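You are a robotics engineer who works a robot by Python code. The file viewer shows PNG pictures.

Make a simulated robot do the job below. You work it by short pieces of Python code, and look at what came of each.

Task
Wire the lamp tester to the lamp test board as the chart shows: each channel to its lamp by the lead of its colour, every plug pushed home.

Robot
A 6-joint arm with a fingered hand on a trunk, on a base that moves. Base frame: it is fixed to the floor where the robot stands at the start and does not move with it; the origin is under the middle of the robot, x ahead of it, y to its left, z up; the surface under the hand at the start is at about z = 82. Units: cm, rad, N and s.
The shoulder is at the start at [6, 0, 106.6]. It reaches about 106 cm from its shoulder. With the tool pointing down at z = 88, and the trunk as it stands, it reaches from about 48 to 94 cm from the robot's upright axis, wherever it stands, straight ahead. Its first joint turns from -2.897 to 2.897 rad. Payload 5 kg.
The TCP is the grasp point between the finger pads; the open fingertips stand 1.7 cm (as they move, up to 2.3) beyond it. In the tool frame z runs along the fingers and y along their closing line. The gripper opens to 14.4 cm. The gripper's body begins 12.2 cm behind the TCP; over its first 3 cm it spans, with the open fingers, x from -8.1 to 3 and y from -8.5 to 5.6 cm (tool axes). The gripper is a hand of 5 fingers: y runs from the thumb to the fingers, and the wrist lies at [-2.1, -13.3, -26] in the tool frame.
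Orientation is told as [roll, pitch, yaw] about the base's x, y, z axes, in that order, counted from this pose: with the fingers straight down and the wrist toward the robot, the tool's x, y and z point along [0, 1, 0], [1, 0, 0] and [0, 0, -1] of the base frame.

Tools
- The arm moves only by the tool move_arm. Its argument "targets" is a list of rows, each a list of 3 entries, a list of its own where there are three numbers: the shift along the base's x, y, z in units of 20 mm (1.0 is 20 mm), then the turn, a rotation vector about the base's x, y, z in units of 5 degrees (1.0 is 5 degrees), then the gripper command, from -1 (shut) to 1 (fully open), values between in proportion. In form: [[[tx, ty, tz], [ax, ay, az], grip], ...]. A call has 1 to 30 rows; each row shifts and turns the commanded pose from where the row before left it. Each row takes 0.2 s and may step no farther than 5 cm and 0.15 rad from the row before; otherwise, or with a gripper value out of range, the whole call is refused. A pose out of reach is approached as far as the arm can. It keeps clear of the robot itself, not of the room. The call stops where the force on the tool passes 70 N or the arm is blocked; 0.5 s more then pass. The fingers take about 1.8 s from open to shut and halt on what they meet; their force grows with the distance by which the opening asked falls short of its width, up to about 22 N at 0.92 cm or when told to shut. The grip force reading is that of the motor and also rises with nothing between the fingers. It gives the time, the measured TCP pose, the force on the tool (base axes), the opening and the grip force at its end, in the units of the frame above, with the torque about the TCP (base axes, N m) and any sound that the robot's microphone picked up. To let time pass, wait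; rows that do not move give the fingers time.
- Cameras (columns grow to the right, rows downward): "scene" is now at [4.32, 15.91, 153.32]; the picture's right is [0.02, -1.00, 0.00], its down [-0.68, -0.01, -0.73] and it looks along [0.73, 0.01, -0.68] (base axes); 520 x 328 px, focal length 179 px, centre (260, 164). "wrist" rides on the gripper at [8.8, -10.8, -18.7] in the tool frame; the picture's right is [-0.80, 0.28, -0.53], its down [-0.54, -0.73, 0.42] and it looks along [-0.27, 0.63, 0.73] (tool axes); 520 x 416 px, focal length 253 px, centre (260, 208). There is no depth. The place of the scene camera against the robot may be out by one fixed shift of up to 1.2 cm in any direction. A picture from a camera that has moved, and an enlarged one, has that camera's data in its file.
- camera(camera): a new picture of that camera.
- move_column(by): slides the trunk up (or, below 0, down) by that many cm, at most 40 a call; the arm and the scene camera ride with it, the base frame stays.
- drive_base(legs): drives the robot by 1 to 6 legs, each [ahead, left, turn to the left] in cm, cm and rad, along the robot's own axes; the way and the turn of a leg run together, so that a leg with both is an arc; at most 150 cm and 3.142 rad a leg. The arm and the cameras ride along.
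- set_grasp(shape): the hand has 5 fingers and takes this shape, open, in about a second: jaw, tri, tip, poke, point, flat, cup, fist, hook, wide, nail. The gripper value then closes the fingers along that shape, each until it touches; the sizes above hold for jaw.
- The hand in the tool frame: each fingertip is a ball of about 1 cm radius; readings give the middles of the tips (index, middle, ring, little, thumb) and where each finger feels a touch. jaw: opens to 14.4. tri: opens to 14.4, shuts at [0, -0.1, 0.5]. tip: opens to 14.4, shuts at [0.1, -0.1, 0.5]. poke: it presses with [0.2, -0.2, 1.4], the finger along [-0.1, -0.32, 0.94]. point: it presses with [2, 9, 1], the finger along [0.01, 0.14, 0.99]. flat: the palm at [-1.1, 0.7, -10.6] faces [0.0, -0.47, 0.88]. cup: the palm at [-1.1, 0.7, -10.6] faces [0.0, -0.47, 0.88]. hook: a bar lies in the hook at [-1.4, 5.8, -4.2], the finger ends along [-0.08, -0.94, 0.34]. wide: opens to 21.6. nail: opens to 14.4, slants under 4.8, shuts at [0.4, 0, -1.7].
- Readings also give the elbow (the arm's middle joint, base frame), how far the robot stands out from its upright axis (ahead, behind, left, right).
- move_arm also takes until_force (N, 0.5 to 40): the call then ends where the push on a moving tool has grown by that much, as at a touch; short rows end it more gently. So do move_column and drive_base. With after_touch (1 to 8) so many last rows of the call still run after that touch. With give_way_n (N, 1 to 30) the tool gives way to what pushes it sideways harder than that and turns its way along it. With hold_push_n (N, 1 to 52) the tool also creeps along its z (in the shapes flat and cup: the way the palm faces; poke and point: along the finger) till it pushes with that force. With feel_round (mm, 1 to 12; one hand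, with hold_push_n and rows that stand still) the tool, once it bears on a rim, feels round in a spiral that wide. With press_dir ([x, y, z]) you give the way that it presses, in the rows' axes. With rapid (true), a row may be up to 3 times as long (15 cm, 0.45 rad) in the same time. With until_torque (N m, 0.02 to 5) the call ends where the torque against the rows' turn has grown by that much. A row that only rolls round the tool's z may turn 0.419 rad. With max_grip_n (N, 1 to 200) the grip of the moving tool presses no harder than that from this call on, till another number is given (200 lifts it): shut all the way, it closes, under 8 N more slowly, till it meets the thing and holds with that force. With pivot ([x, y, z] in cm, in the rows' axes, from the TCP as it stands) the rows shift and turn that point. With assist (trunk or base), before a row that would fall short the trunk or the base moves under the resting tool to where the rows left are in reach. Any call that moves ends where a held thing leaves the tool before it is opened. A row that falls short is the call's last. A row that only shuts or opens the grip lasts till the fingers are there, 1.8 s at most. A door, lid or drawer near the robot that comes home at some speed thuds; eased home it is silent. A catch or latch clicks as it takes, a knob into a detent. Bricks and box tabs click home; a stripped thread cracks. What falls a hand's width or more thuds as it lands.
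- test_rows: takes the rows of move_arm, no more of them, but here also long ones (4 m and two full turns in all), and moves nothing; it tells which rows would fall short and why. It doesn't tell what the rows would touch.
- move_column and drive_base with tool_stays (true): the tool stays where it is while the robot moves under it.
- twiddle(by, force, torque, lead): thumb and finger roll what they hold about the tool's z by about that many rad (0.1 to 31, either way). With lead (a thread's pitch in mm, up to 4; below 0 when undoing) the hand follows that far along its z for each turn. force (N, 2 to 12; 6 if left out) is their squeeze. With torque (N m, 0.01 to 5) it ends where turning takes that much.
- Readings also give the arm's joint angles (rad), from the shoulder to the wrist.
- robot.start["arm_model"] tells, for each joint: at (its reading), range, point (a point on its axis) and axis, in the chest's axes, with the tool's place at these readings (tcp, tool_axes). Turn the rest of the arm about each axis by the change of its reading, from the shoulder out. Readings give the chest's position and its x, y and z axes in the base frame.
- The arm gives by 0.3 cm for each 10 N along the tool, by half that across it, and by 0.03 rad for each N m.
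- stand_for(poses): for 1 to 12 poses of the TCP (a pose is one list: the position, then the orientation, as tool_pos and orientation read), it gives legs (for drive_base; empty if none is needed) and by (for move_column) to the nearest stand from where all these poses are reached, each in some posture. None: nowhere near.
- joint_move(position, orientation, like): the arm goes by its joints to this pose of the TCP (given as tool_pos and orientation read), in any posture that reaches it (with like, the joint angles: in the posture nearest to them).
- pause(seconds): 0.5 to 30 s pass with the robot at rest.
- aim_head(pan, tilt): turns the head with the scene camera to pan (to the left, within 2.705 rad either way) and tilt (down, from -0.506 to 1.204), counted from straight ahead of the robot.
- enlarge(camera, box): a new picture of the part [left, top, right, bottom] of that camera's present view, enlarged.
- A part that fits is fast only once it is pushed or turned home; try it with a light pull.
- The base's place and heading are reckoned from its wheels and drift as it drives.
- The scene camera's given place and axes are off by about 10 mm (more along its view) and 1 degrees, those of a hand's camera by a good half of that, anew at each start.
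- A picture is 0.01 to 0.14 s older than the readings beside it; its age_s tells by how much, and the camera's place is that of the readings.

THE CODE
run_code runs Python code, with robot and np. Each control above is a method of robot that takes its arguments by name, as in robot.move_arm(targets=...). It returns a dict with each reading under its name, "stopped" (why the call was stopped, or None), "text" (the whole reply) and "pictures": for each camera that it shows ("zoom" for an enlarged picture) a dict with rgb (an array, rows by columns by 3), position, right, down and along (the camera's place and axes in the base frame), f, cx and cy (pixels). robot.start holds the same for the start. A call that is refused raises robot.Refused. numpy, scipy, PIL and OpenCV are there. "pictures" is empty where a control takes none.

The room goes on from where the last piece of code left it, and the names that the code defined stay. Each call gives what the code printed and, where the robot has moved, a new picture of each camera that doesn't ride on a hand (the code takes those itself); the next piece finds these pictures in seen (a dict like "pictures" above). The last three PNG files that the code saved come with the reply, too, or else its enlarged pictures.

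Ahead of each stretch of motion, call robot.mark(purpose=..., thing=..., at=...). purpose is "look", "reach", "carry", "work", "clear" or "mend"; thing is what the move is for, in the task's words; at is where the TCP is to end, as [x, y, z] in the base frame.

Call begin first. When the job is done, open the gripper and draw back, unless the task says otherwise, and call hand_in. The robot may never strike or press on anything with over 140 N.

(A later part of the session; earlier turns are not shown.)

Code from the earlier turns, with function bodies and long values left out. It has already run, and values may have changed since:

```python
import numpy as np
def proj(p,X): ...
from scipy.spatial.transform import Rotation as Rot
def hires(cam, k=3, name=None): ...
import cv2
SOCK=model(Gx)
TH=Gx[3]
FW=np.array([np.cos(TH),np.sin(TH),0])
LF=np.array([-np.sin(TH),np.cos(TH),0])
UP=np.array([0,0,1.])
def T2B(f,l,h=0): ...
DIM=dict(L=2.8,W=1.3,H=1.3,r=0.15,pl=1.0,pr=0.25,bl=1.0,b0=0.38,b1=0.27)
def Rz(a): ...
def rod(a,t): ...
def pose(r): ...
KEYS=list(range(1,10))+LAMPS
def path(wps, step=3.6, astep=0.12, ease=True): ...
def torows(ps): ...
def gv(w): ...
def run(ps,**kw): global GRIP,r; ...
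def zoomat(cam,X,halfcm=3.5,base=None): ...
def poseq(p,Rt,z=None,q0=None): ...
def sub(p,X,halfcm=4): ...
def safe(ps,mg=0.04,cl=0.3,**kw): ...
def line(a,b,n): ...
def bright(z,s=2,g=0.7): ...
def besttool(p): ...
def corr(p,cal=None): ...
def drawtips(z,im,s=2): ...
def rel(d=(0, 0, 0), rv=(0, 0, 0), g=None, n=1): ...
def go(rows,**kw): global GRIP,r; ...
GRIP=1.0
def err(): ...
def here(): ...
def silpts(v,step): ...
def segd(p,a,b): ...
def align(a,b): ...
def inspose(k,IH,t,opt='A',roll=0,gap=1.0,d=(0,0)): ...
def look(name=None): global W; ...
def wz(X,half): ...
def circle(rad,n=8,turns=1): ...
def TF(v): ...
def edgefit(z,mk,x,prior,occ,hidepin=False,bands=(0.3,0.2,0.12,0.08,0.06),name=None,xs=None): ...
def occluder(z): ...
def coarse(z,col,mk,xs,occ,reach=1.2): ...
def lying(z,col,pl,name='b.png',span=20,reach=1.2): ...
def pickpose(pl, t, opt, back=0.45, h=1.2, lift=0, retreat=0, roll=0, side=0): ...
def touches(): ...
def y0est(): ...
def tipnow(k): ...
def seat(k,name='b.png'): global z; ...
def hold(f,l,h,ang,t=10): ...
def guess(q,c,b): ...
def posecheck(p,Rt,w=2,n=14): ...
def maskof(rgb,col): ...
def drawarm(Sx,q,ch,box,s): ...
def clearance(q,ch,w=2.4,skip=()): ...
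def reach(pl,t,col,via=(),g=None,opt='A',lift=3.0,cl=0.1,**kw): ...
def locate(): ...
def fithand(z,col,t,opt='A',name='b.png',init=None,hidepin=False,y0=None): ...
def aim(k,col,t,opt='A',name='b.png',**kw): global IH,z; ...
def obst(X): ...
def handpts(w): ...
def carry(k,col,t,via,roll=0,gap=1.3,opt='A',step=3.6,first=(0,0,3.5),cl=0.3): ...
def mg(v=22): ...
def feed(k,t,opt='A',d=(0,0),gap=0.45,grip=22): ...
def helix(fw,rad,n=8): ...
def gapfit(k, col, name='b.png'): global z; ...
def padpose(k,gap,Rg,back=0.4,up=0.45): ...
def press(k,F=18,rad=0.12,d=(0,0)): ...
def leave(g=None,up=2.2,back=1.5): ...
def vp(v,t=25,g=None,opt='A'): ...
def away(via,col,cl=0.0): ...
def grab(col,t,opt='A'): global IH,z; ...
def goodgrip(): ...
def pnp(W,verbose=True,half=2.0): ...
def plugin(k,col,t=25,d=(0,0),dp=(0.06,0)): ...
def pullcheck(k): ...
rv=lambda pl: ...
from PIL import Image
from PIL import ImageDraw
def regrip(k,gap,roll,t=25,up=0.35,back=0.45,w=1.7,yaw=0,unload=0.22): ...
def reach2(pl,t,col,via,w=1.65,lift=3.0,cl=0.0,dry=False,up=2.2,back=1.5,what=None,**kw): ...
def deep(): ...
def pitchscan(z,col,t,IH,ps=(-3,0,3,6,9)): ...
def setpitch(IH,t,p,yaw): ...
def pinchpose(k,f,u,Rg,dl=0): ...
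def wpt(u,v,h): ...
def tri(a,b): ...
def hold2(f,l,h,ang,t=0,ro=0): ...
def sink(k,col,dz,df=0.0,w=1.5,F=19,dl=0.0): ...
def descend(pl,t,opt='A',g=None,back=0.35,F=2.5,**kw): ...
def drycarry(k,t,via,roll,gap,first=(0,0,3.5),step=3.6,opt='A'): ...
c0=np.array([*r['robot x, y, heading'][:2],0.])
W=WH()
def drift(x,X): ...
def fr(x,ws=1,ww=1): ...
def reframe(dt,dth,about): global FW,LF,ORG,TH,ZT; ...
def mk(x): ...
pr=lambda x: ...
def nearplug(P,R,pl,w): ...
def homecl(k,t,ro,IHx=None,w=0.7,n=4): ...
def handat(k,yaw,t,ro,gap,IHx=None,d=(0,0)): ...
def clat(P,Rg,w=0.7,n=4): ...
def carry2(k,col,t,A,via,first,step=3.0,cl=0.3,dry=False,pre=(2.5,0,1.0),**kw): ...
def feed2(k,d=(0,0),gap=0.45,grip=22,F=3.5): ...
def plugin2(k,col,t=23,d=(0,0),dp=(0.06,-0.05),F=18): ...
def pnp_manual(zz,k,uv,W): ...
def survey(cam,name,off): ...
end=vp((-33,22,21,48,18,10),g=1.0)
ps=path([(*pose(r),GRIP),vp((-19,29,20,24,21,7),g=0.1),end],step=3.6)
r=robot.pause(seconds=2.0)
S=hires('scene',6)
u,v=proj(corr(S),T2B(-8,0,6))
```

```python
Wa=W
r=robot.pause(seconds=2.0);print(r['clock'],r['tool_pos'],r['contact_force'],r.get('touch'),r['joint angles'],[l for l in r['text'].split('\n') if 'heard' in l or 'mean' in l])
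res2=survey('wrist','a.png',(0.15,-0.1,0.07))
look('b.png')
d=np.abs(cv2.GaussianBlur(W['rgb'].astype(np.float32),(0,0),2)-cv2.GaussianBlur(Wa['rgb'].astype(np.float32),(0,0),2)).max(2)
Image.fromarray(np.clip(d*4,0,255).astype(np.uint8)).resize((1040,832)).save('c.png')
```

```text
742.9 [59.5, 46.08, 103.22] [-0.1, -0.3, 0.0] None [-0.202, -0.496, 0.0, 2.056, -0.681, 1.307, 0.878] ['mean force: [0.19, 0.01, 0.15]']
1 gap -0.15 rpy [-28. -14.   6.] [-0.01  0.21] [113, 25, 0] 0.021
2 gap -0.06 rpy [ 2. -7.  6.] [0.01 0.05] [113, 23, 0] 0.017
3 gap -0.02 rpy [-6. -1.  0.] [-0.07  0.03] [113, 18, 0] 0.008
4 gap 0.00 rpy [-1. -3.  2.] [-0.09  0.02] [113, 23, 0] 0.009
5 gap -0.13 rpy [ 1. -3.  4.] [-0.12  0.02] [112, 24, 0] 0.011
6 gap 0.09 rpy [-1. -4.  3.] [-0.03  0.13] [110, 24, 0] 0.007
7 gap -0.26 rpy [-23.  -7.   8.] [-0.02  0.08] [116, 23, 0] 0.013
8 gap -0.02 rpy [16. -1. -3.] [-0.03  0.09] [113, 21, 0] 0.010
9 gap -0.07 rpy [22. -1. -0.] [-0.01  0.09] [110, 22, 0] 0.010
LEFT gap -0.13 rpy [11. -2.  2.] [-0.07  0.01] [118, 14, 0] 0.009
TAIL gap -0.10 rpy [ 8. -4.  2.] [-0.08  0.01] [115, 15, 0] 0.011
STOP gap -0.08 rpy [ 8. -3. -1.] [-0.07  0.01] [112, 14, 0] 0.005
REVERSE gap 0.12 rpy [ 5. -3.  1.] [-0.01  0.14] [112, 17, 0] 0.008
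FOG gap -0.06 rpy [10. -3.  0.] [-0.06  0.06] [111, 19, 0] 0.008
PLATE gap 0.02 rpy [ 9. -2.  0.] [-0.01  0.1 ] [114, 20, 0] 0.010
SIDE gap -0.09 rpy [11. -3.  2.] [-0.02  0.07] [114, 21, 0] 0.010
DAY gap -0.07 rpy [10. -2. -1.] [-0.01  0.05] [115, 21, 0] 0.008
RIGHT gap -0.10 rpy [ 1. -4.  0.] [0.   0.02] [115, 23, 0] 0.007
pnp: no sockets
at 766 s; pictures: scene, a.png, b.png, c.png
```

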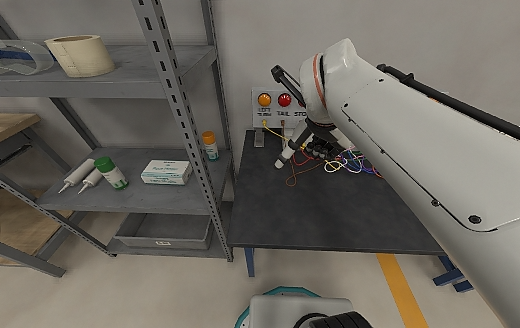

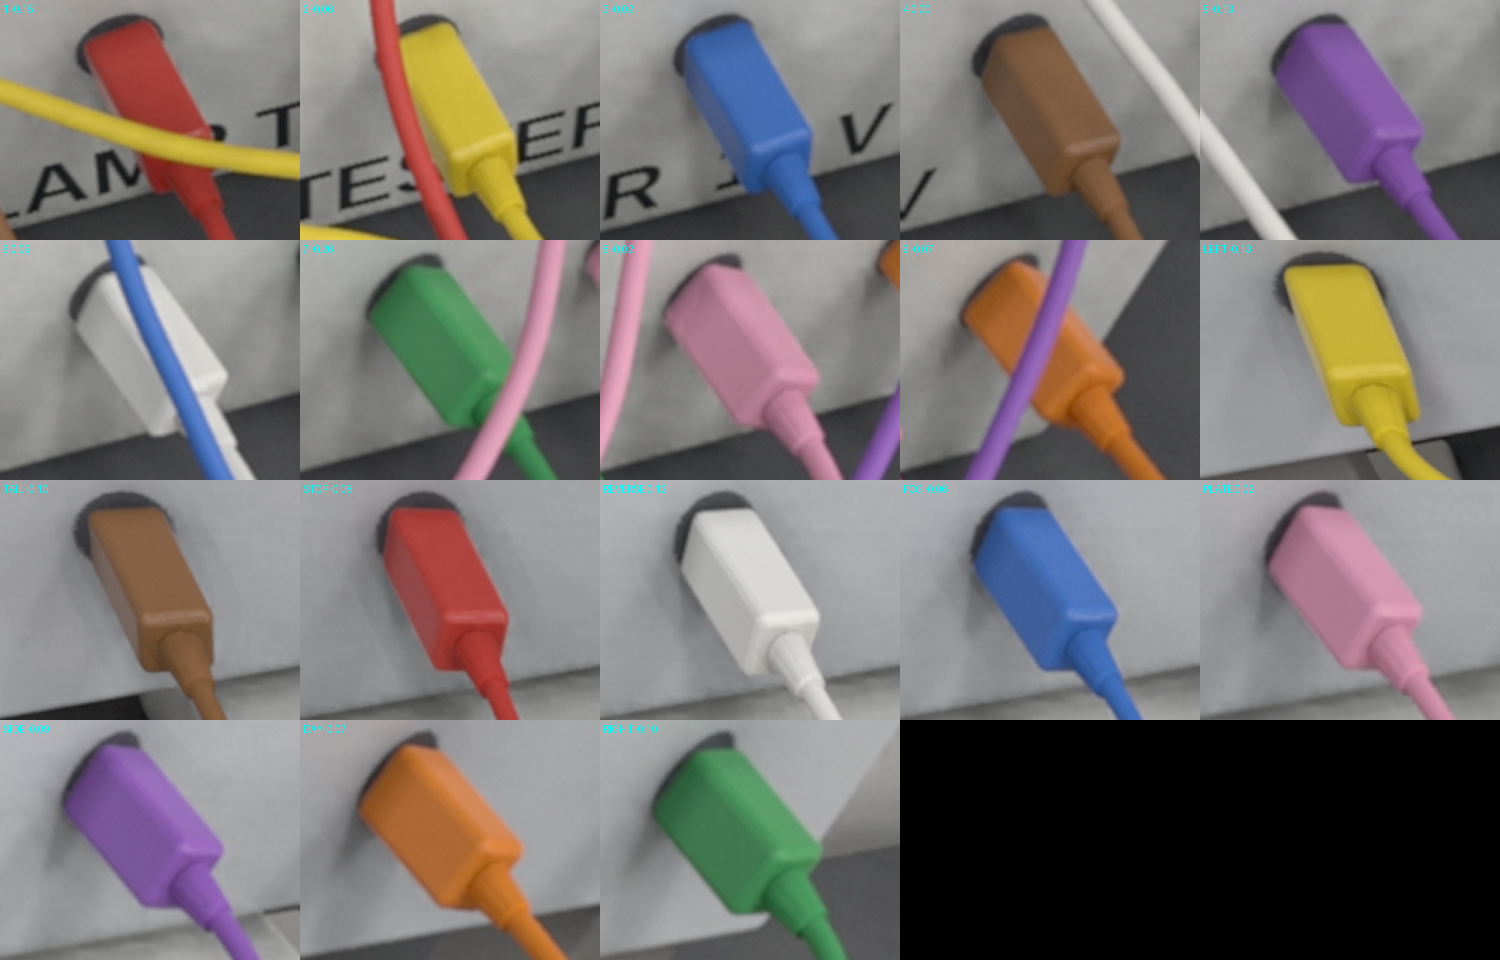

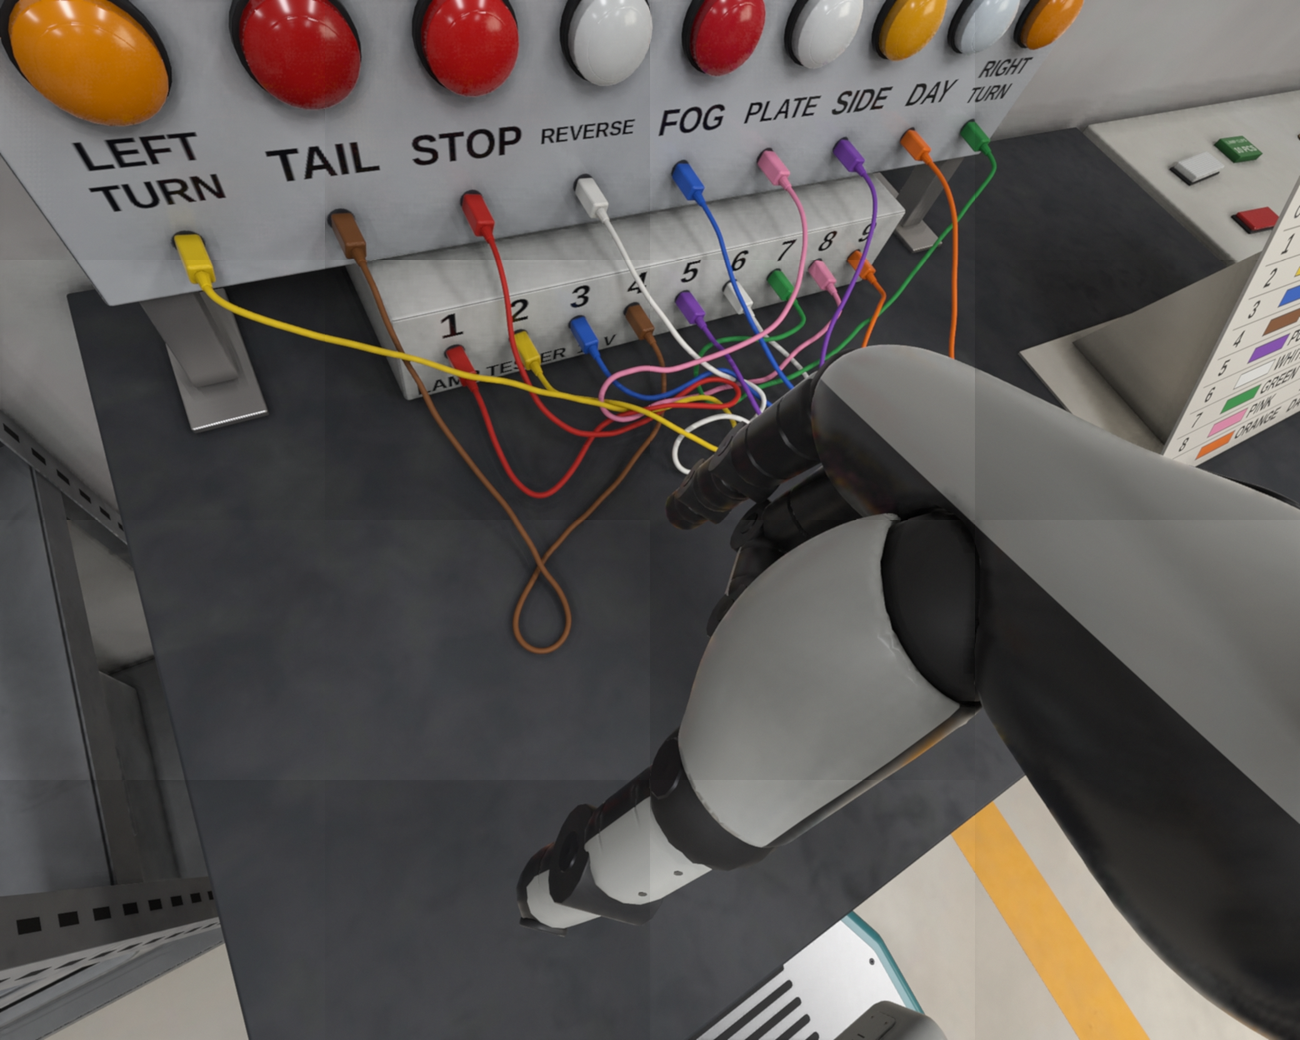

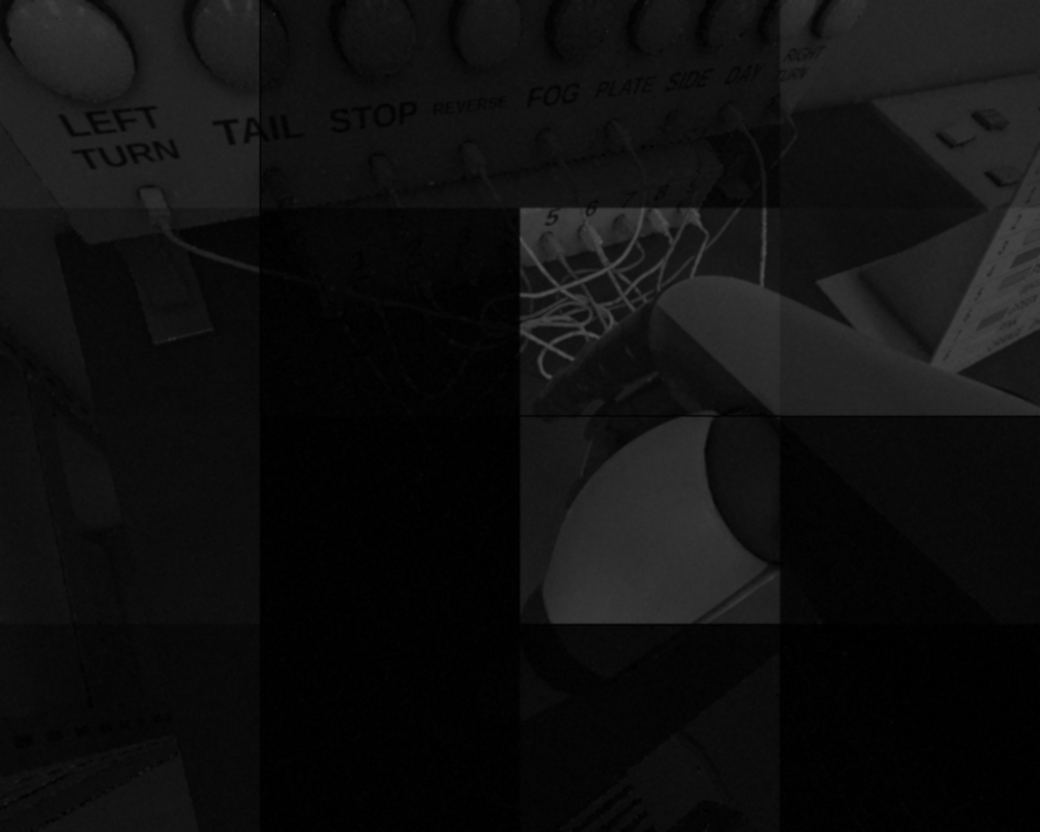

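Request:
hand_in()

```text
Handed in.
```

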